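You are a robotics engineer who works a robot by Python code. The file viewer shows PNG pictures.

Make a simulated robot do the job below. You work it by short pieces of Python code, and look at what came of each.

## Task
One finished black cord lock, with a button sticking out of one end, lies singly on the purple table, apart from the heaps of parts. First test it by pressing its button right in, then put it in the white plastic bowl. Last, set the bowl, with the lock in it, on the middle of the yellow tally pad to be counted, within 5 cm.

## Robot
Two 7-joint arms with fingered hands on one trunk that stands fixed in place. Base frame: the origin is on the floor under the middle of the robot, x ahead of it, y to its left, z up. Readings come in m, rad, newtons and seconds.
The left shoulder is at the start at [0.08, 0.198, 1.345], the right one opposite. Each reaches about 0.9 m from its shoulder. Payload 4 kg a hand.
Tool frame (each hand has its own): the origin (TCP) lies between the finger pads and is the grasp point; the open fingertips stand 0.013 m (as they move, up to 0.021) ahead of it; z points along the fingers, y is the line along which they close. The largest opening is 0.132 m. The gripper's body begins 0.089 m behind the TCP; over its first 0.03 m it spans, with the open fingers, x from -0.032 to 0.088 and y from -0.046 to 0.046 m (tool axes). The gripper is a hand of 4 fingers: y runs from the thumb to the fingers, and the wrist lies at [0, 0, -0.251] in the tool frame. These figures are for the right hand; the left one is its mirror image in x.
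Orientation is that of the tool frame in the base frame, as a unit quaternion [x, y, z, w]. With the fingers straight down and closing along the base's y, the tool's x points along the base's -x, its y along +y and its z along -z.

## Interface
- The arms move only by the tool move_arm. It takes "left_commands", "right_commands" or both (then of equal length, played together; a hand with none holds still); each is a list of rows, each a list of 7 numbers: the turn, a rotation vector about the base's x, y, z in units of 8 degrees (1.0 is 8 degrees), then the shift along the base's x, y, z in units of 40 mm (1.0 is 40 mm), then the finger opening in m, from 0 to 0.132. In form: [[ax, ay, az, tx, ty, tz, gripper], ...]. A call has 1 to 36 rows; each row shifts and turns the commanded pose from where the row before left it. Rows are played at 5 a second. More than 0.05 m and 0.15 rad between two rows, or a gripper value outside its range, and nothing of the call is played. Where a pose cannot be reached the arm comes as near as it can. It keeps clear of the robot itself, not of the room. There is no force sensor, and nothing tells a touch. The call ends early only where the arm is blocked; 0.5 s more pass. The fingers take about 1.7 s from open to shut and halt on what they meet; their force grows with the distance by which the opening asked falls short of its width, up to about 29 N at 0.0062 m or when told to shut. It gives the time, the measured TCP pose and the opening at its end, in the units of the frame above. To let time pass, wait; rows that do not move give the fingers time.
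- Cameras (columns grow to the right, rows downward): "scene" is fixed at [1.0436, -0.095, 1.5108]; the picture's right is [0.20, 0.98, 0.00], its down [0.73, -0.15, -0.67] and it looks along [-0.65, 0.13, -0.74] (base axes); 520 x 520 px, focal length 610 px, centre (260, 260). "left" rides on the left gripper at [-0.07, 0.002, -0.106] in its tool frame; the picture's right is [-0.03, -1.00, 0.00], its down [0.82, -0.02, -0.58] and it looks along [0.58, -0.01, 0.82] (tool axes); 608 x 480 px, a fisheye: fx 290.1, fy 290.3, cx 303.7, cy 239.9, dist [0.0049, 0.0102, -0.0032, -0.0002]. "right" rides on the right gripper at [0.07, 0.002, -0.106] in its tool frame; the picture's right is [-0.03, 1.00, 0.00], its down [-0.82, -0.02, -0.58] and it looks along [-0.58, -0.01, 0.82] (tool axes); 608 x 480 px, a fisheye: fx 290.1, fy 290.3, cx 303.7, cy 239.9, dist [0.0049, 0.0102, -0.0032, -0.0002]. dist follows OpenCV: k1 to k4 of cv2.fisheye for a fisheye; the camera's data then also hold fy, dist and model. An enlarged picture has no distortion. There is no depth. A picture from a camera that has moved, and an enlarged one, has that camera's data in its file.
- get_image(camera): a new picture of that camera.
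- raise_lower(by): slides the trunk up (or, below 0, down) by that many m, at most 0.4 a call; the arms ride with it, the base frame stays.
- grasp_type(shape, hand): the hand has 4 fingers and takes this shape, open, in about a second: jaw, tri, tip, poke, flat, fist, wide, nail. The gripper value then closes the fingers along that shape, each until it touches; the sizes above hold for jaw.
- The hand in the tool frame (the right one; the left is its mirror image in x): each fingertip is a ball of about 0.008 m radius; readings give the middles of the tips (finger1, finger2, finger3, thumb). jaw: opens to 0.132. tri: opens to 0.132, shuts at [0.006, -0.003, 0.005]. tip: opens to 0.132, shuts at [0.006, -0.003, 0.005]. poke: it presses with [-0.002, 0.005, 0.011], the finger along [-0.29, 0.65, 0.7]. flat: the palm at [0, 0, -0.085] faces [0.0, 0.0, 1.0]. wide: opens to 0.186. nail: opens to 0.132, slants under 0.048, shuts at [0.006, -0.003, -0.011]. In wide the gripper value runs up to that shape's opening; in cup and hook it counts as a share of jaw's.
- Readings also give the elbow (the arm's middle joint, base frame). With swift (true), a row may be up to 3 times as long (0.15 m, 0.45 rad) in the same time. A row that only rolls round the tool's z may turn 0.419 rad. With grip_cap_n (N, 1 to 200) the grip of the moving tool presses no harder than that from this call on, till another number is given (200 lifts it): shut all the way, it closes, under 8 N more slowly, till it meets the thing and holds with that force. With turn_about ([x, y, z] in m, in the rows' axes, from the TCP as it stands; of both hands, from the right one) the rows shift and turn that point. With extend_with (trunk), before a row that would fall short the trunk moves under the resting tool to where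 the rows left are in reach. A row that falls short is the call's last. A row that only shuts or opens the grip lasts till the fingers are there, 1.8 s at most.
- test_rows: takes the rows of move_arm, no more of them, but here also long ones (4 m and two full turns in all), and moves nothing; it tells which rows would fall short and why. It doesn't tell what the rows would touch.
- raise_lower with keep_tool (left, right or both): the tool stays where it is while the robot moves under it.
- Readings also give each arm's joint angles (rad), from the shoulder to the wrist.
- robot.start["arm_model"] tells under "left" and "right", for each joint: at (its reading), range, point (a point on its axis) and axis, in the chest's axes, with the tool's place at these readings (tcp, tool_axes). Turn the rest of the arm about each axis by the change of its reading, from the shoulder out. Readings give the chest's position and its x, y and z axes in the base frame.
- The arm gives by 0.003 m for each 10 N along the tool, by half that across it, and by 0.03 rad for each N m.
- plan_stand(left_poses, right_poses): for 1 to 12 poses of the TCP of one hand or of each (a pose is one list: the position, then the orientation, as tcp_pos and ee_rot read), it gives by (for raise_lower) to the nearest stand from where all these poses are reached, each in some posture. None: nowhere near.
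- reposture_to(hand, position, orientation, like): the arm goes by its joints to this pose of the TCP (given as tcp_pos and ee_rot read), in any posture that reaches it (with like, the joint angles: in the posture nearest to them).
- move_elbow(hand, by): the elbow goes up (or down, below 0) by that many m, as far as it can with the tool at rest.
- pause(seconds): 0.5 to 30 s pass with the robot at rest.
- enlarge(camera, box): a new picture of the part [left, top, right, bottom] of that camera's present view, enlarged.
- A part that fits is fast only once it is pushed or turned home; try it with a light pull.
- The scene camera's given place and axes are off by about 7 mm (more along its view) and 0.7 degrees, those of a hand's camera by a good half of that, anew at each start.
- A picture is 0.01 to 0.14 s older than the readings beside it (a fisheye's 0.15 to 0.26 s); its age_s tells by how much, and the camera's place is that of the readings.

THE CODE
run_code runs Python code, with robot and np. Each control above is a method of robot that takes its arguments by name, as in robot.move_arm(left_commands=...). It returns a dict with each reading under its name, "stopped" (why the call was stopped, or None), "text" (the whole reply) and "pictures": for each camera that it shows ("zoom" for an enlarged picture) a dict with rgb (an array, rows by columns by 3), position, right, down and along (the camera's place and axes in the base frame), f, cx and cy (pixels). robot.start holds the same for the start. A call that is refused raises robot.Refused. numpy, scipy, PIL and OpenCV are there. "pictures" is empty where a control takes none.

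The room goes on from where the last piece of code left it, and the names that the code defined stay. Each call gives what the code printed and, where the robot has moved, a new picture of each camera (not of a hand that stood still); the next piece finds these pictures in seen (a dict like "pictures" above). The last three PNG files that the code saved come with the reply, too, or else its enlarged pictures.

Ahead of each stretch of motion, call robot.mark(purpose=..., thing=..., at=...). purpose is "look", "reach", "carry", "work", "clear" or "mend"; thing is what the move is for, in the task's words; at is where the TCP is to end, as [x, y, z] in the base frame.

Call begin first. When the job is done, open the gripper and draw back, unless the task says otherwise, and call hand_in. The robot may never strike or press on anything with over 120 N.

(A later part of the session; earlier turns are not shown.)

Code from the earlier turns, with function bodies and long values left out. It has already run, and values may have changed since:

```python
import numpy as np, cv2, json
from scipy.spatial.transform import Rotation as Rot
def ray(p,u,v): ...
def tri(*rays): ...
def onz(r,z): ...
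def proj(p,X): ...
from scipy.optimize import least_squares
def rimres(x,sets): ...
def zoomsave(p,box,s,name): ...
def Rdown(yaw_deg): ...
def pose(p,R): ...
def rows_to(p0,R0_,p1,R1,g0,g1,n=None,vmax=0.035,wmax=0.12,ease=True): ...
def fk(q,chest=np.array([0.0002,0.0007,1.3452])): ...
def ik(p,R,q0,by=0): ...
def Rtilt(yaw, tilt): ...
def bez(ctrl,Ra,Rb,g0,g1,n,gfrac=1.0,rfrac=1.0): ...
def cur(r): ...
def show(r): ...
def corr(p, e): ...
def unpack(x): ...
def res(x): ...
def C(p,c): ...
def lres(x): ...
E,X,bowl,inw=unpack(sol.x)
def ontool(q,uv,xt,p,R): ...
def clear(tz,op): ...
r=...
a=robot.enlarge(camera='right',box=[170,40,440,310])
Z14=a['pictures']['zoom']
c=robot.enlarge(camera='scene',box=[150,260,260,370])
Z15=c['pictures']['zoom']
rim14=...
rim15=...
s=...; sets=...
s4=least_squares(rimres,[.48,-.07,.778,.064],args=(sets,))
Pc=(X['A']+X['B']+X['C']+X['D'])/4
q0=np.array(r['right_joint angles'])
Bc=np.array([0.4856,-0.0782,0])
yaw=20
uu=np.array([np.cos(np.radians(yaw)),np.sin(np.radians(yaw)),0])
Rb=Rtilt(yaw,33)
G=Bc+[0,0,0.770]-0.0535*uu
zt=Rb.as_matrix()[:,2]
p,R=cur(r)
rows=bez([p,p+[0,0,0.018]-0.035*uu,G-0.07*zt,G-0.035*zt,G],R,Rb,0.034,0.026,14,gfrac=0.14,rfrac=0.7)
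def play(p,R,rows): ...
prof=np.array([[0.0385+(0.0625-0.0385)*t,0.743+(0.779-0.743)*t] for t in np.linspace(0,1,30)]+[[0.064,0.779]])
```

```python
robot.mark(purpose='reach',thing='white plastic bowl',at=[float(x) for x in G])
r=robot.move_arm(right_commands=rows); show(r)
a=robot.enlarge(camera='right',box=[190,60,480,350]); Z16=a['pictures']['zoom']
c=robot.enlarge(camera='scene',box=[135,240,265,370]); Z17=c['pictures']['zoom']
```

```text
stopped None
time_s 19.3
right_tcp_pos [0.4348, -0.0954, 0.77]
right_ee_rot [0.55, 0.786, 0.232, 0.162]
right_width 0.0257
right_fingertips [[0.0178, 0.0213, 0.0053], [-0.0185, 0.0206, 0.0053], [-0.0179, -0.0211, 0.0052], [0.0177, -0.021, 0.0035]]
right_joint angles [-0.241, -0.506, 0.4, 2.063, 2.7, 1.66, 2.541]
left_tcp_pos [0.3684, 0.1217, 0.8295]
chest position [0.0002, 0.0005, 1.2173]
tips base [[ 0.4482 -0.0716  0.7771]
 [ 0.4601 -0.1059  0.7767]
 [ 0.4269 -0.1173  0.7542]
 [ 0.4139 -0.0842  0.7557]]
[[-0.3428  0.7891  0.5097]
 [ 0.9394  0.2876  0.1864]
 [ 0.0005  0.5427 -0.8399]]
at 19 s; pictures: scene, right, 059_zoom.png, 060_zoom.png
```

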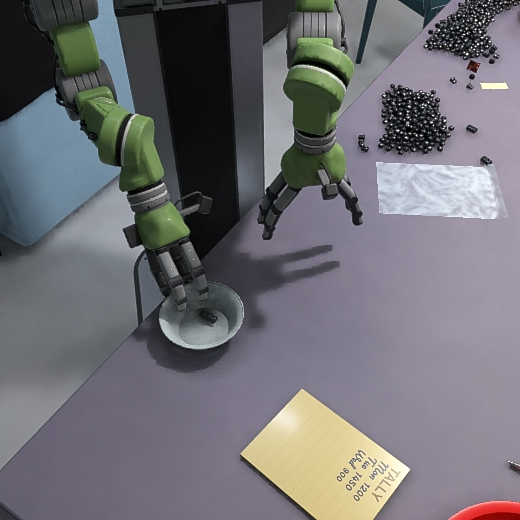

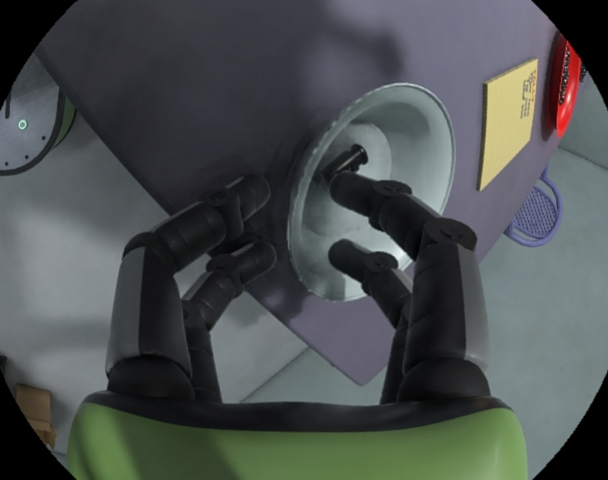

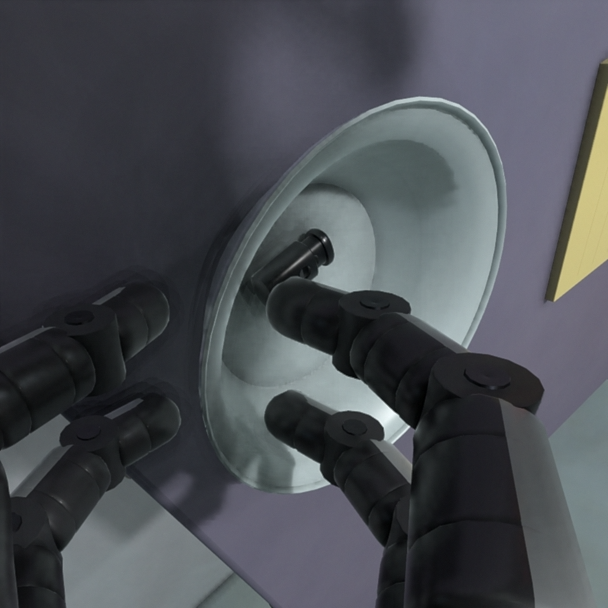

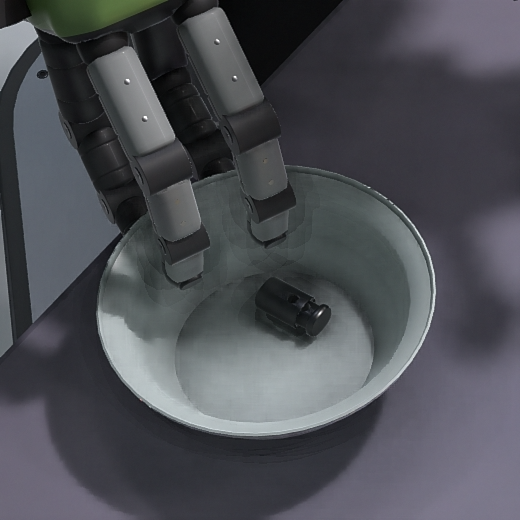

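```python
robot.mark(purpose='reach',thing='white plastic bowl',at=[float(x) for x in G])
r=robot.move_arm(right_commands=[[0,0,0,0,0,0,g] for g in (0.018,0.011,0.005,0.0,0.0)],grip_cap_n=15); show(r)
a=robot.enlarge(camera='right',box=[190,60,480,350]); Z18=a['pictures']['zoom']
c=robot.enlarge(camera='scene',box=[135,240,265,370]); Z19=c['pictures']['zoom']
```

```text
stopped None
time_s 21.3
right_tcp_pos [0.4344, -0.0953, 0.7695]
right_ee_rot [0.551, 0.786, 0.231, 0.162]
right_width 0.0118
right_fingertips [[0.0179, 0.0058, 0.0016], [-0.0184, 0.0067, 0.0009], [-0.0188, -0.0082, 0.002], [0.0185, -0.0087, 0.003]]
right_joint angles [-0.243, -0.506, 0.4, 2.063, 2.7, 1.66, 2.541]
left_tcp_pos [0.3683, 0.1217, 0.8295]
chest position [0.0001, 0.0004, 1.2173]
tips base [[ 0.4337 -0.0765  0.7713]
 [ 0.4464 -0.1105  0.7724]
 [ 0.4353 -0.115   0.7634]
 [ 0.4227 -0.0799  0.7623]]
[[-0.341   0.7905  0.5087]
 [ 0.9401  0.2868  0.1844]
 [-0.0001  0.5411 -0.8409]]
at 21 s; pictures: scene, right, 063_zoom.png, 064_zoom.png
```

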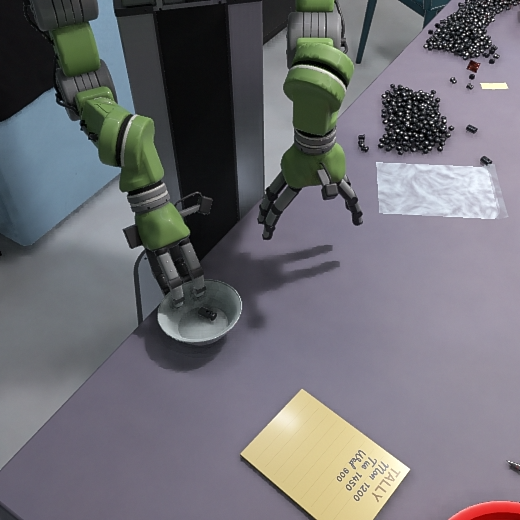

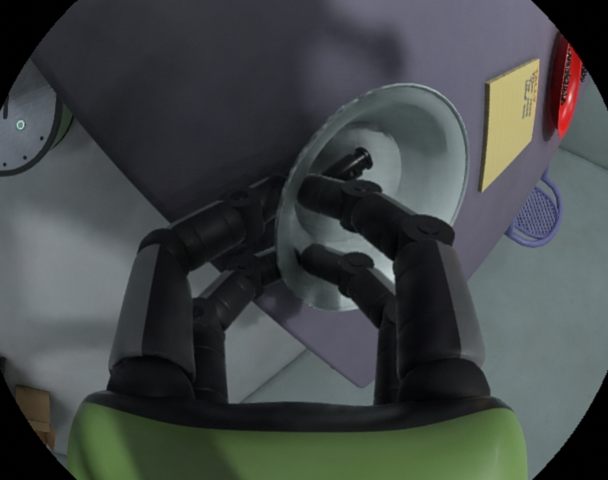

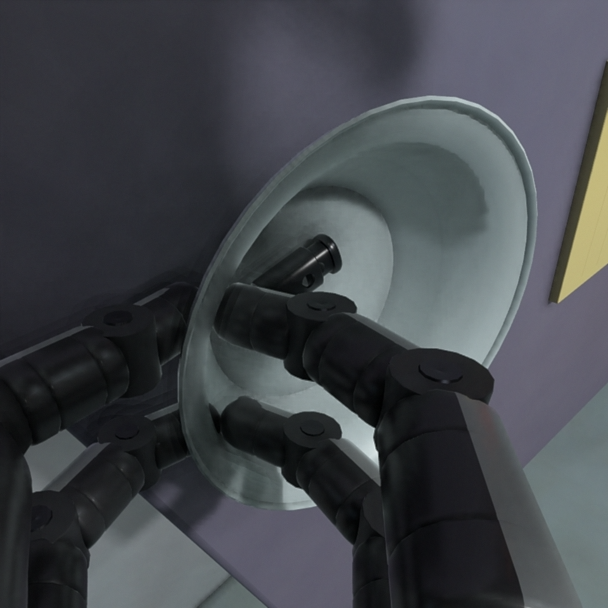

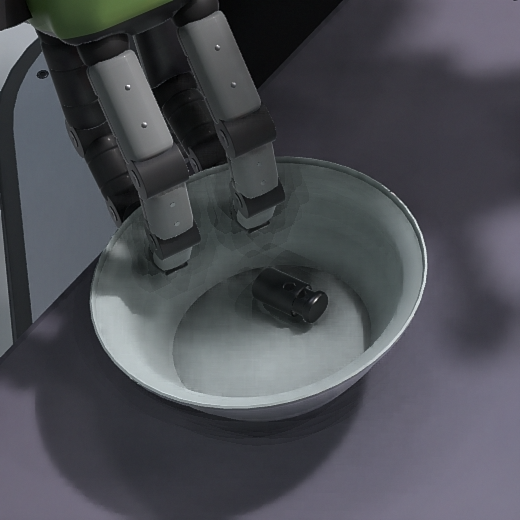

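```python
def fitrim(sets,x0):
    def f(x):
        c=x[:3]; nn=np.array([x[3],x[4],1.]); nn/=np.linalg.norm(nn); out=[]
        for q,pts in sets:
            for uv in pts:
                o,d=ray(q,*uv); P_=o+d*((c-o)@nn)/(d@nn); out.append(np.linalg.norm(P_-c)-0.0638)
        return out
    s=least_squares(f,x0,x_scale=0.01); nn=np.array([s.x[3],s.x[4],1.]); return s.x[:3],nn/np.linalg.norm(nn),np.std(s.fun)
rim18=[(178,400),(186,330),(212,265),(260,200),(320,138),(380,106),(432,96),(485,108),(525,150),(537,210),(527,280),(500,345),(270,510),(220,492),(192,450)]
rim19=[(90,295),(100,258),(125,225),(300,157),(360,172),(405,205),(427,265),(413,315),(375,362),(310,398),(240,409),(170,399),(120,370),(97,335)]
rim16=[(199,380),(203,320),(228,250),(275,183),(330,130),(380,104),(420,97),(465,110),(497,150),(507,210),(497,275),(470,345),(280,493),(235,475),(208,432)]
rim17=[(96,305),(104,268),(130,228),(300,166),(365,185),(415,225),(436,290),(420,345),(380,392),(315,427),(250,438),(185,428),(130,396),(104,352)]
for sets in ([(C(Z16,'r'),rim16),(C(Z17,'s'),rim17)],[(C(Z18,'r'),rim18)],[(C(Z19,'s'),rim19)],[(C(Z18,'r'),rim18),(C(Z19,'s'),rim19)]):
    c_,n_,e_=fitrim(sets,[.485,-.078,.78,0,0]); print(c_,n_,np.degrees(np.arccos(n_[2])),e_)
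```

```text
[ 0.484  -0.0783  0.7767] [-0.0021 -0.0005  1.    ] 0.1210132578107185 0.0009237452952818991
[ 0.4788 -0.0811  0.7829] [-0.0928 -0.0458  0.9946] 5.9380808746236955 0.00031534742498607216
[ 0.4756 -0.079   0.7781] [-0.0968 -0.0562  0.9937] 6.427950072835384 0.00033470019413929004
[ 0.479  -0.08    0.7826] [-0.0947 -0.0433  0.9946] 5.976028792811875 0.0008070739686415433
at 21 s; pictures: none, as the robot has not moved
```

```python
p,R=cur(r)
ax=np.cross(n_,[0,0,1]); Rl=Rot.from_rotvec(ax/np.linalg.norm(ax)*np.arccos(n_[2]))
Rp=Rl*R; rel=Rl.apply(p-c_)
Fin=np.array([Pc[0],Pc[1],0.7770+0.0062])+rel; print(Fin)
tgt=Fin+[0,0,0.012]
rows=bez([p,p+[0.005,0.002,0.06],tgt+[-0.03,-0.015,0.04],tgt],R,Rp,0,0,18,rfrac=0.6)
t=robot.test_rows(right_commands=rows); print(t['text'])
if 'every row is in reach' in t['text']:
    robot.mark(purpose='carry',thing='white plastic bowl with the lock',at=[float(x) for x in Fin])
    r=robot.move_arm(right_commands=rows); show(r)
    a=robot.enlarge(camera='right',box=[190,40,500,350]); Z20=a['pictures']['zoom']
    c=robot.enlarge(camera='scene',box=[230,340,420,520]); Z21=c['pictures']['zoom']
```

```text
[0.6865 0.0289 0.775 ]
every row is in reach
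right fingertips at the last pose, as now bent (base frame): [[0.687, 0.049, 0.787], [0.7, 0.015, 0.788], [0.687, 0.011, 0.781], [0.674, 0.045, 0.779]]
stopped None
time_s 25.3
right_tcp_pos [0.687, 0.0294, 0.7854]
right_ee_rot [0.558, 0.796, 0.191, 0.136]
right_width 0.0116
right_fingertips [[0.0179, 0.0058, 0.0016], [-0.0184, 0.0067, 0.0009], [-0.0188, -0.0082, 0.002], [0.0185, -0.0087, 0.003]]
right_joint angles [-0.363, 0.527, 0.232, 1.049, 2.658, 1.59, 2.686]
left_tcp_pos [0.3685, 0.1221, 0.8294]
chest position [0.0021, 0.0004, 1.2177]
tips base [[0.6864 0.0482 0.7866]
 [0.6993 0.0143 0.7877]
 [0.6874 0.0095 0.7799]
 [0.6747 0.0446 0.7787]]
[[-0.3403  0.8364  0.4297]
 [ 0.9403  0.3043  0.1523]
 [-0.0034  0.4559 -0.89  ]]
at 25 s; pictures: scene, right, 068_zoom.png, 069_zoom.png
```

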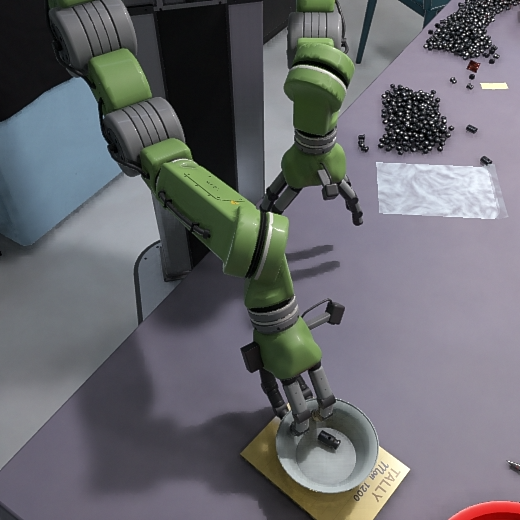

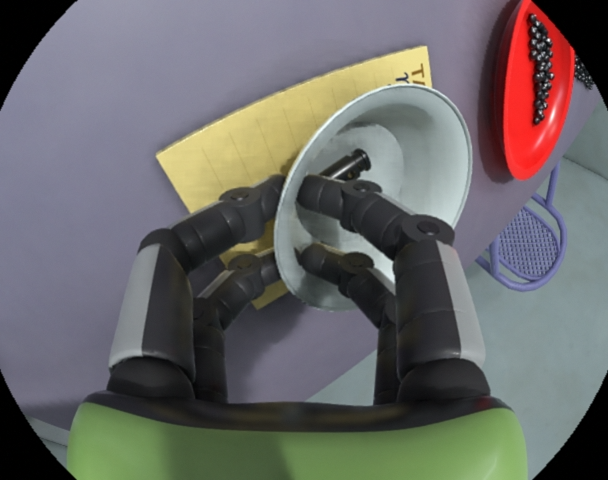

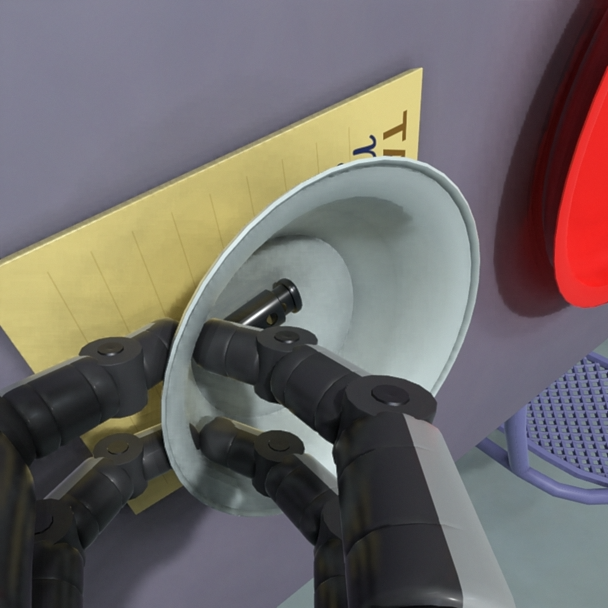

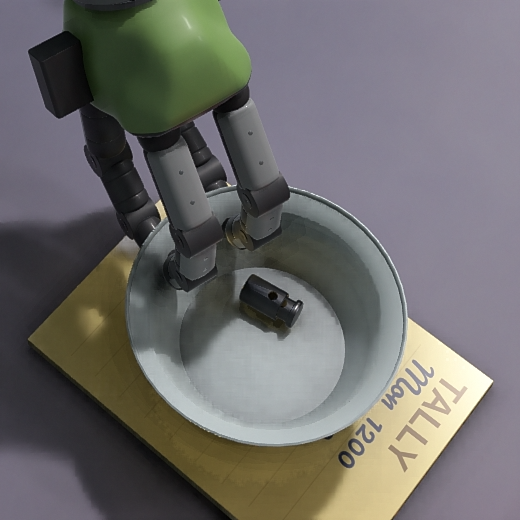

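```python
rim20=[(161,410),(168,360),(195,295),(240,232),(300,183),(350,160),(385,156),(430,166),(465,200),(480,255),(472,320),(448,378),(245,517),(200,503),(172,462)]
rim21=[(126,300),(133,262),(150,232),(300,190),(350,212),(390,255),(408,315),(397,372),(360,420),(310,442),(270,446),(215,435),(165,402),(135,352)]
for sets in ([(C(Z20,'r'),rim20)],[(C(Z21,'s'),rim21)],[(C(Z20,'r'),rim20),(C(Z21,'s'),rim21)]):
    c_,n_,e_=fitrim(sets,[.73,.045,.79,0,0]); print(c_,n_,np.degrees(np.arccos(n_[2])),e_)
print(onz(ray(C(Z20,'r'),422,68),0.7467),X['C'])
```

```text
[0.7311 0.0444 0.7967] [-0.0344 -0.0026  0.9994] 1.9754809935020217 0.00021983975366655892
[0.7291 0.0458 0.7967] [-0.0265 -0.014   0.9995] 1.7197634191370756 0.0003979533259890372
[0.7299 0.0451 0.798 ] [-0.0206 -0.0022  0.9998] 1.1876273974984515 0.0005345839188242829
[0.7647 0.1486 0.7467] [0.7651 0.1494 0.7467]
at 25 s; pictures: none, as the robot has not moved
```

```python
p,R=cur(r)
nn=np.array([-0.027,-0.005,1]);nn/=np.linalg.norm(nn)
ax=np.cross(nn,[0,0,1]); Rl=Rot.from_rotvec(ax/np.linalg.norm(ax)*np.arccos(nn[2]))
tgt=p+[0.001,0,-0.012]
rows=bez([p,tgt],R,Rl*R,0,0,4)
robot.mark(purpose='carry',thing='white plastic bowl with the lock',at=[float(x) for x in tgt])
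r=robot.move_arm(right_commands=rows); show(r)
a=robot.enlarge(camera='right',box=[190,40,500,350]); Z22=a['pictures']['zoom']
c=robot.enlarge(camera='scene',box=[230,340,420,520]); Z23=c['pictures']['zoom']
```

```text
stopped None
time_s 26.6
right_tcp_pos [0.6873, 0.0297, 0.7751]
right_ee_rot [0.56, 0.799, 0.18, 0.126]
right_width 0.0116
right_fingertips [[0.0179, 0.0058, 0.0016], [-0.0184, 0.0067, 0.0009], [-0.0188, -0.0082, 0.002], [0.0185, -0.0087, 0.003]]
right_joint angles [-0.361, 0.565, 0.204, 0.995, 2.672, 1.571, 2.691]
left_tcp_pos [0.3684, 0.1221, 0.8295]
chest position [0.0019, 0.0004, 1.2177]
tips base [[0.6868 0.0485 0.7761]
 [0.6996 0.0146 0.7772]
 [0.6876 0.0098 0.7698]
 [0.6748 0.0448 0.7687]]
[[-0.3412  0.8493  0.4028]
 [ 0.94    0.3082  0.1465]
 [ 0.0003  0.4286 -0.9035]]
at 27 s; pictures: scene, right, 072_zoom.png, 073_zoom.png
```

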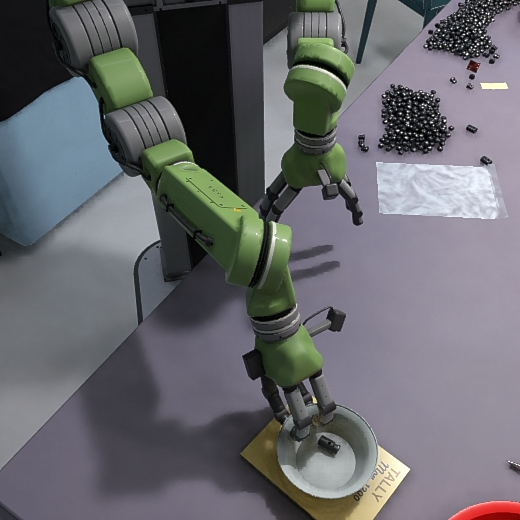

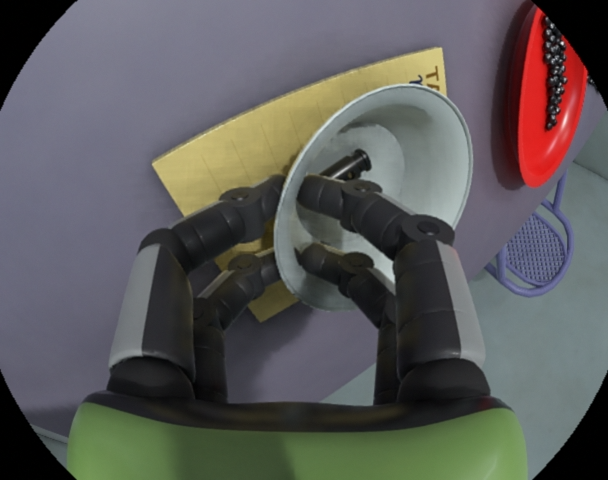

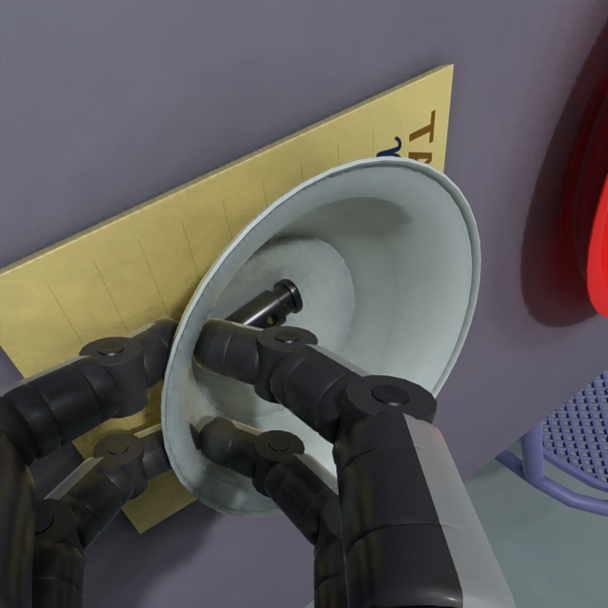

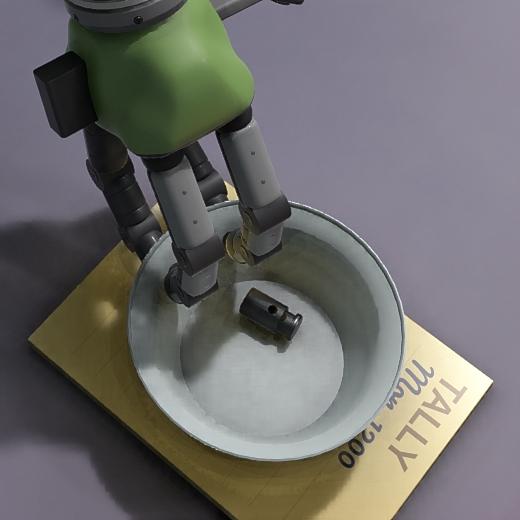

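```python
p,R=cur(r)
end=p-0.075*uu+[0,0,0.115]
robot.mark(purpose='clear',thing='white plastic bowl',at=[float(x) for x in end])
rows=[[0,0,0,0,0,-0.001/0.04,0.006],[0,0,0,0,0,0,0.014],[0,0,0,0,0,0,0.021],[0,0,0,0,0,0,0.028],[0,0,0,0,0,0,0.028]]
r=robot.move_arm(right_commands=rows); print(r['right_width'],r['right_fingertips'])
if r['right_width']>0.022:
    rows=bez([p,end],R,R,0.028,0.028,8)
    for w,g in zip(rows[4:],(0.04,0.055,0.07,0.08)): w[6]=g
    r=robot.move_arm(right_commands=rows)
show(r)
a=robot.enlarge(camera='right',box=[220,20,480,280]); Z24=a['pictures']['zoom']
c=robot.enlarge(camera='scene',box=[230,340,420,520]); Z25=c['pictures']['zoom']
```

```text
0.0267 [[0.0174, 0.0214, 0.004], [-0.0176, 0.0222, 0.0054], [-0.0176, -0.0217, 0.0049], [0.0187, -0.021, 0.0062]]
stopped None
time_s 30.8
right_tcp_pos [0.6168, 0.0061, 0.8895]
right_ee_rot [0.559, 0.798, 0.182, 0.129]
right_width 0.077
right_fingertips [[0.0171, 0.0462, 0.0044], [-0.0184, 0.0463, 0.0058], [-0.0176, -0.0457, 0.0057], [0.0186, -0.0462, 0.0069]]
right_joint angles [-0.367, 0.272, 0.557, 1.36, 2.379, 2.161, 2.403]
left_tcp_pos [0.3684, 0.122, 0.8294]
chest position [0.0016, 0.0003, 1.2174]
tips base [[ 0.6519  0.0371  0.9056]
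 [ 0.6646  0.0039  0.9045]
 [ 0.5865 -0.0237  0.8645]
 [ 0.5742  0.0104  0.8631]]
[[-0.3411  0.846   0.4097]
 [ 0.94    0.3081  0.1464]
 [-0.0024  0.4351 -0.9004]]
at 31 s; pictures: scene, right, 077_zoom.png, 078_zoom.png
```

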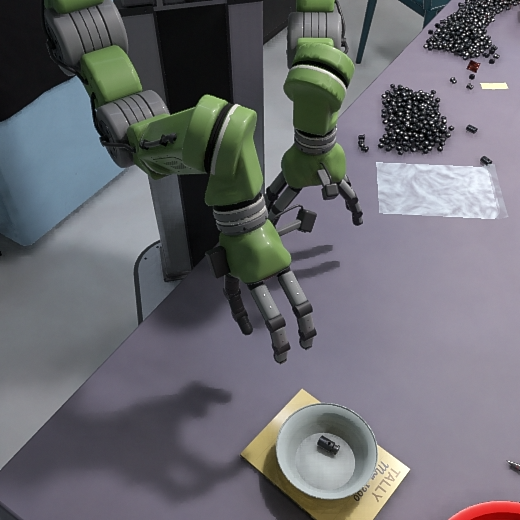

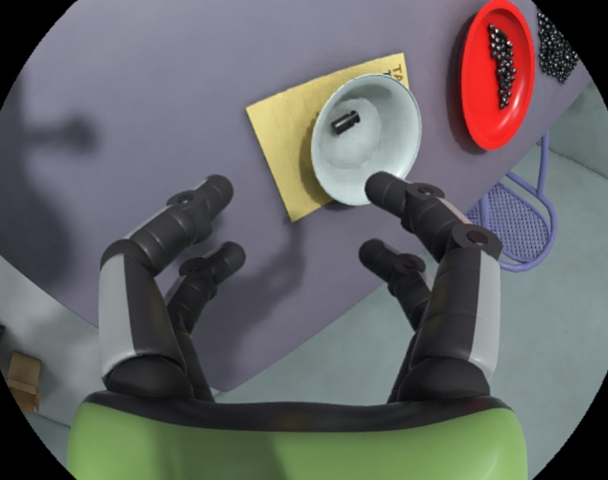

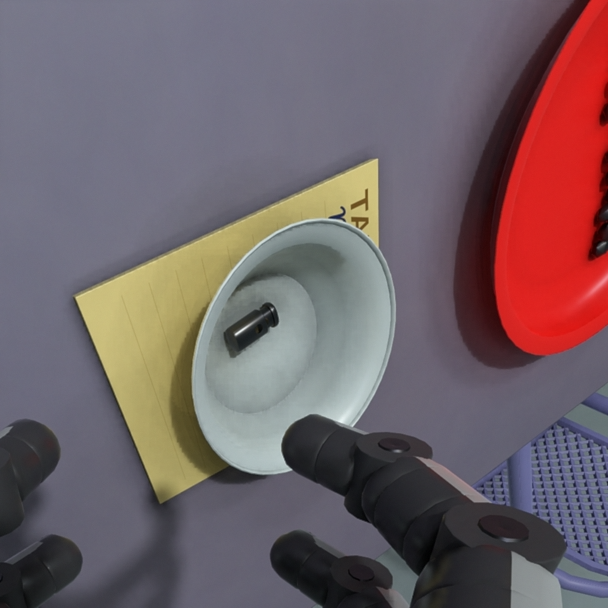

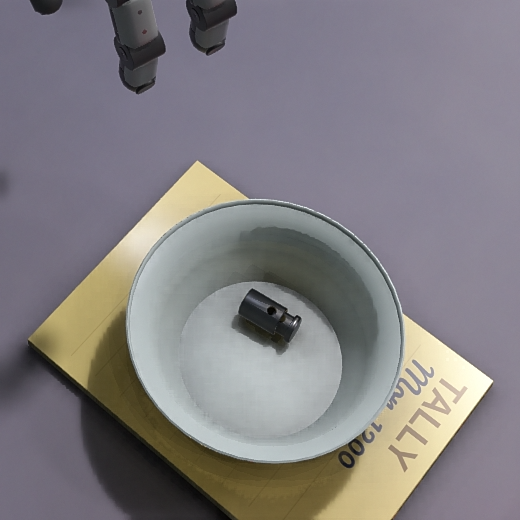

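```python
rim24=[(192,380),(200,330),(225,280),(270,237),(322,219),(365,234),(390,270),(396,310),(388,360),(365,410),(260,474),(225,461),(200,425)]
rim25=[(126,320),(138,268),(175,225),(220,204),(260,199),(320,211),(370,247),(398,295),(404,340),(392,392),(355,437),(310,458),(270,462),(210,449),(160,412),(133,365)]
c_,n_,e_=fitrim([(C(Z24,'r'),rim24),(C(Z25,'s'),rim25)],[.73,.045,.785,0,0])
print(c_,np.degrees(np.arccos(n_[2])),e_,'offset',np.linalg.norm((c_-Pc)[:2]))
for nm,uv in (('A',(28,340)),('B',(197,161)),('C',(493,381))): print(nm,onz(ray(C(Z25,'s'),*uv),0.7467)-X[nm])
```

```text
[0.7314 0.045  0.7854] 0.7621339479421904 0.0004046510035769468 offset 0.000714681021842797
A [ 0.0001 -0.0001  0.    ]
B [-0.0001  0.0001  0.    ]
C [-0.0002  0.0002 -0.    ]
at 31 s; pictures: none, as the robot has not moved
```

Request:
hand_in()

```text
Handed in.
```

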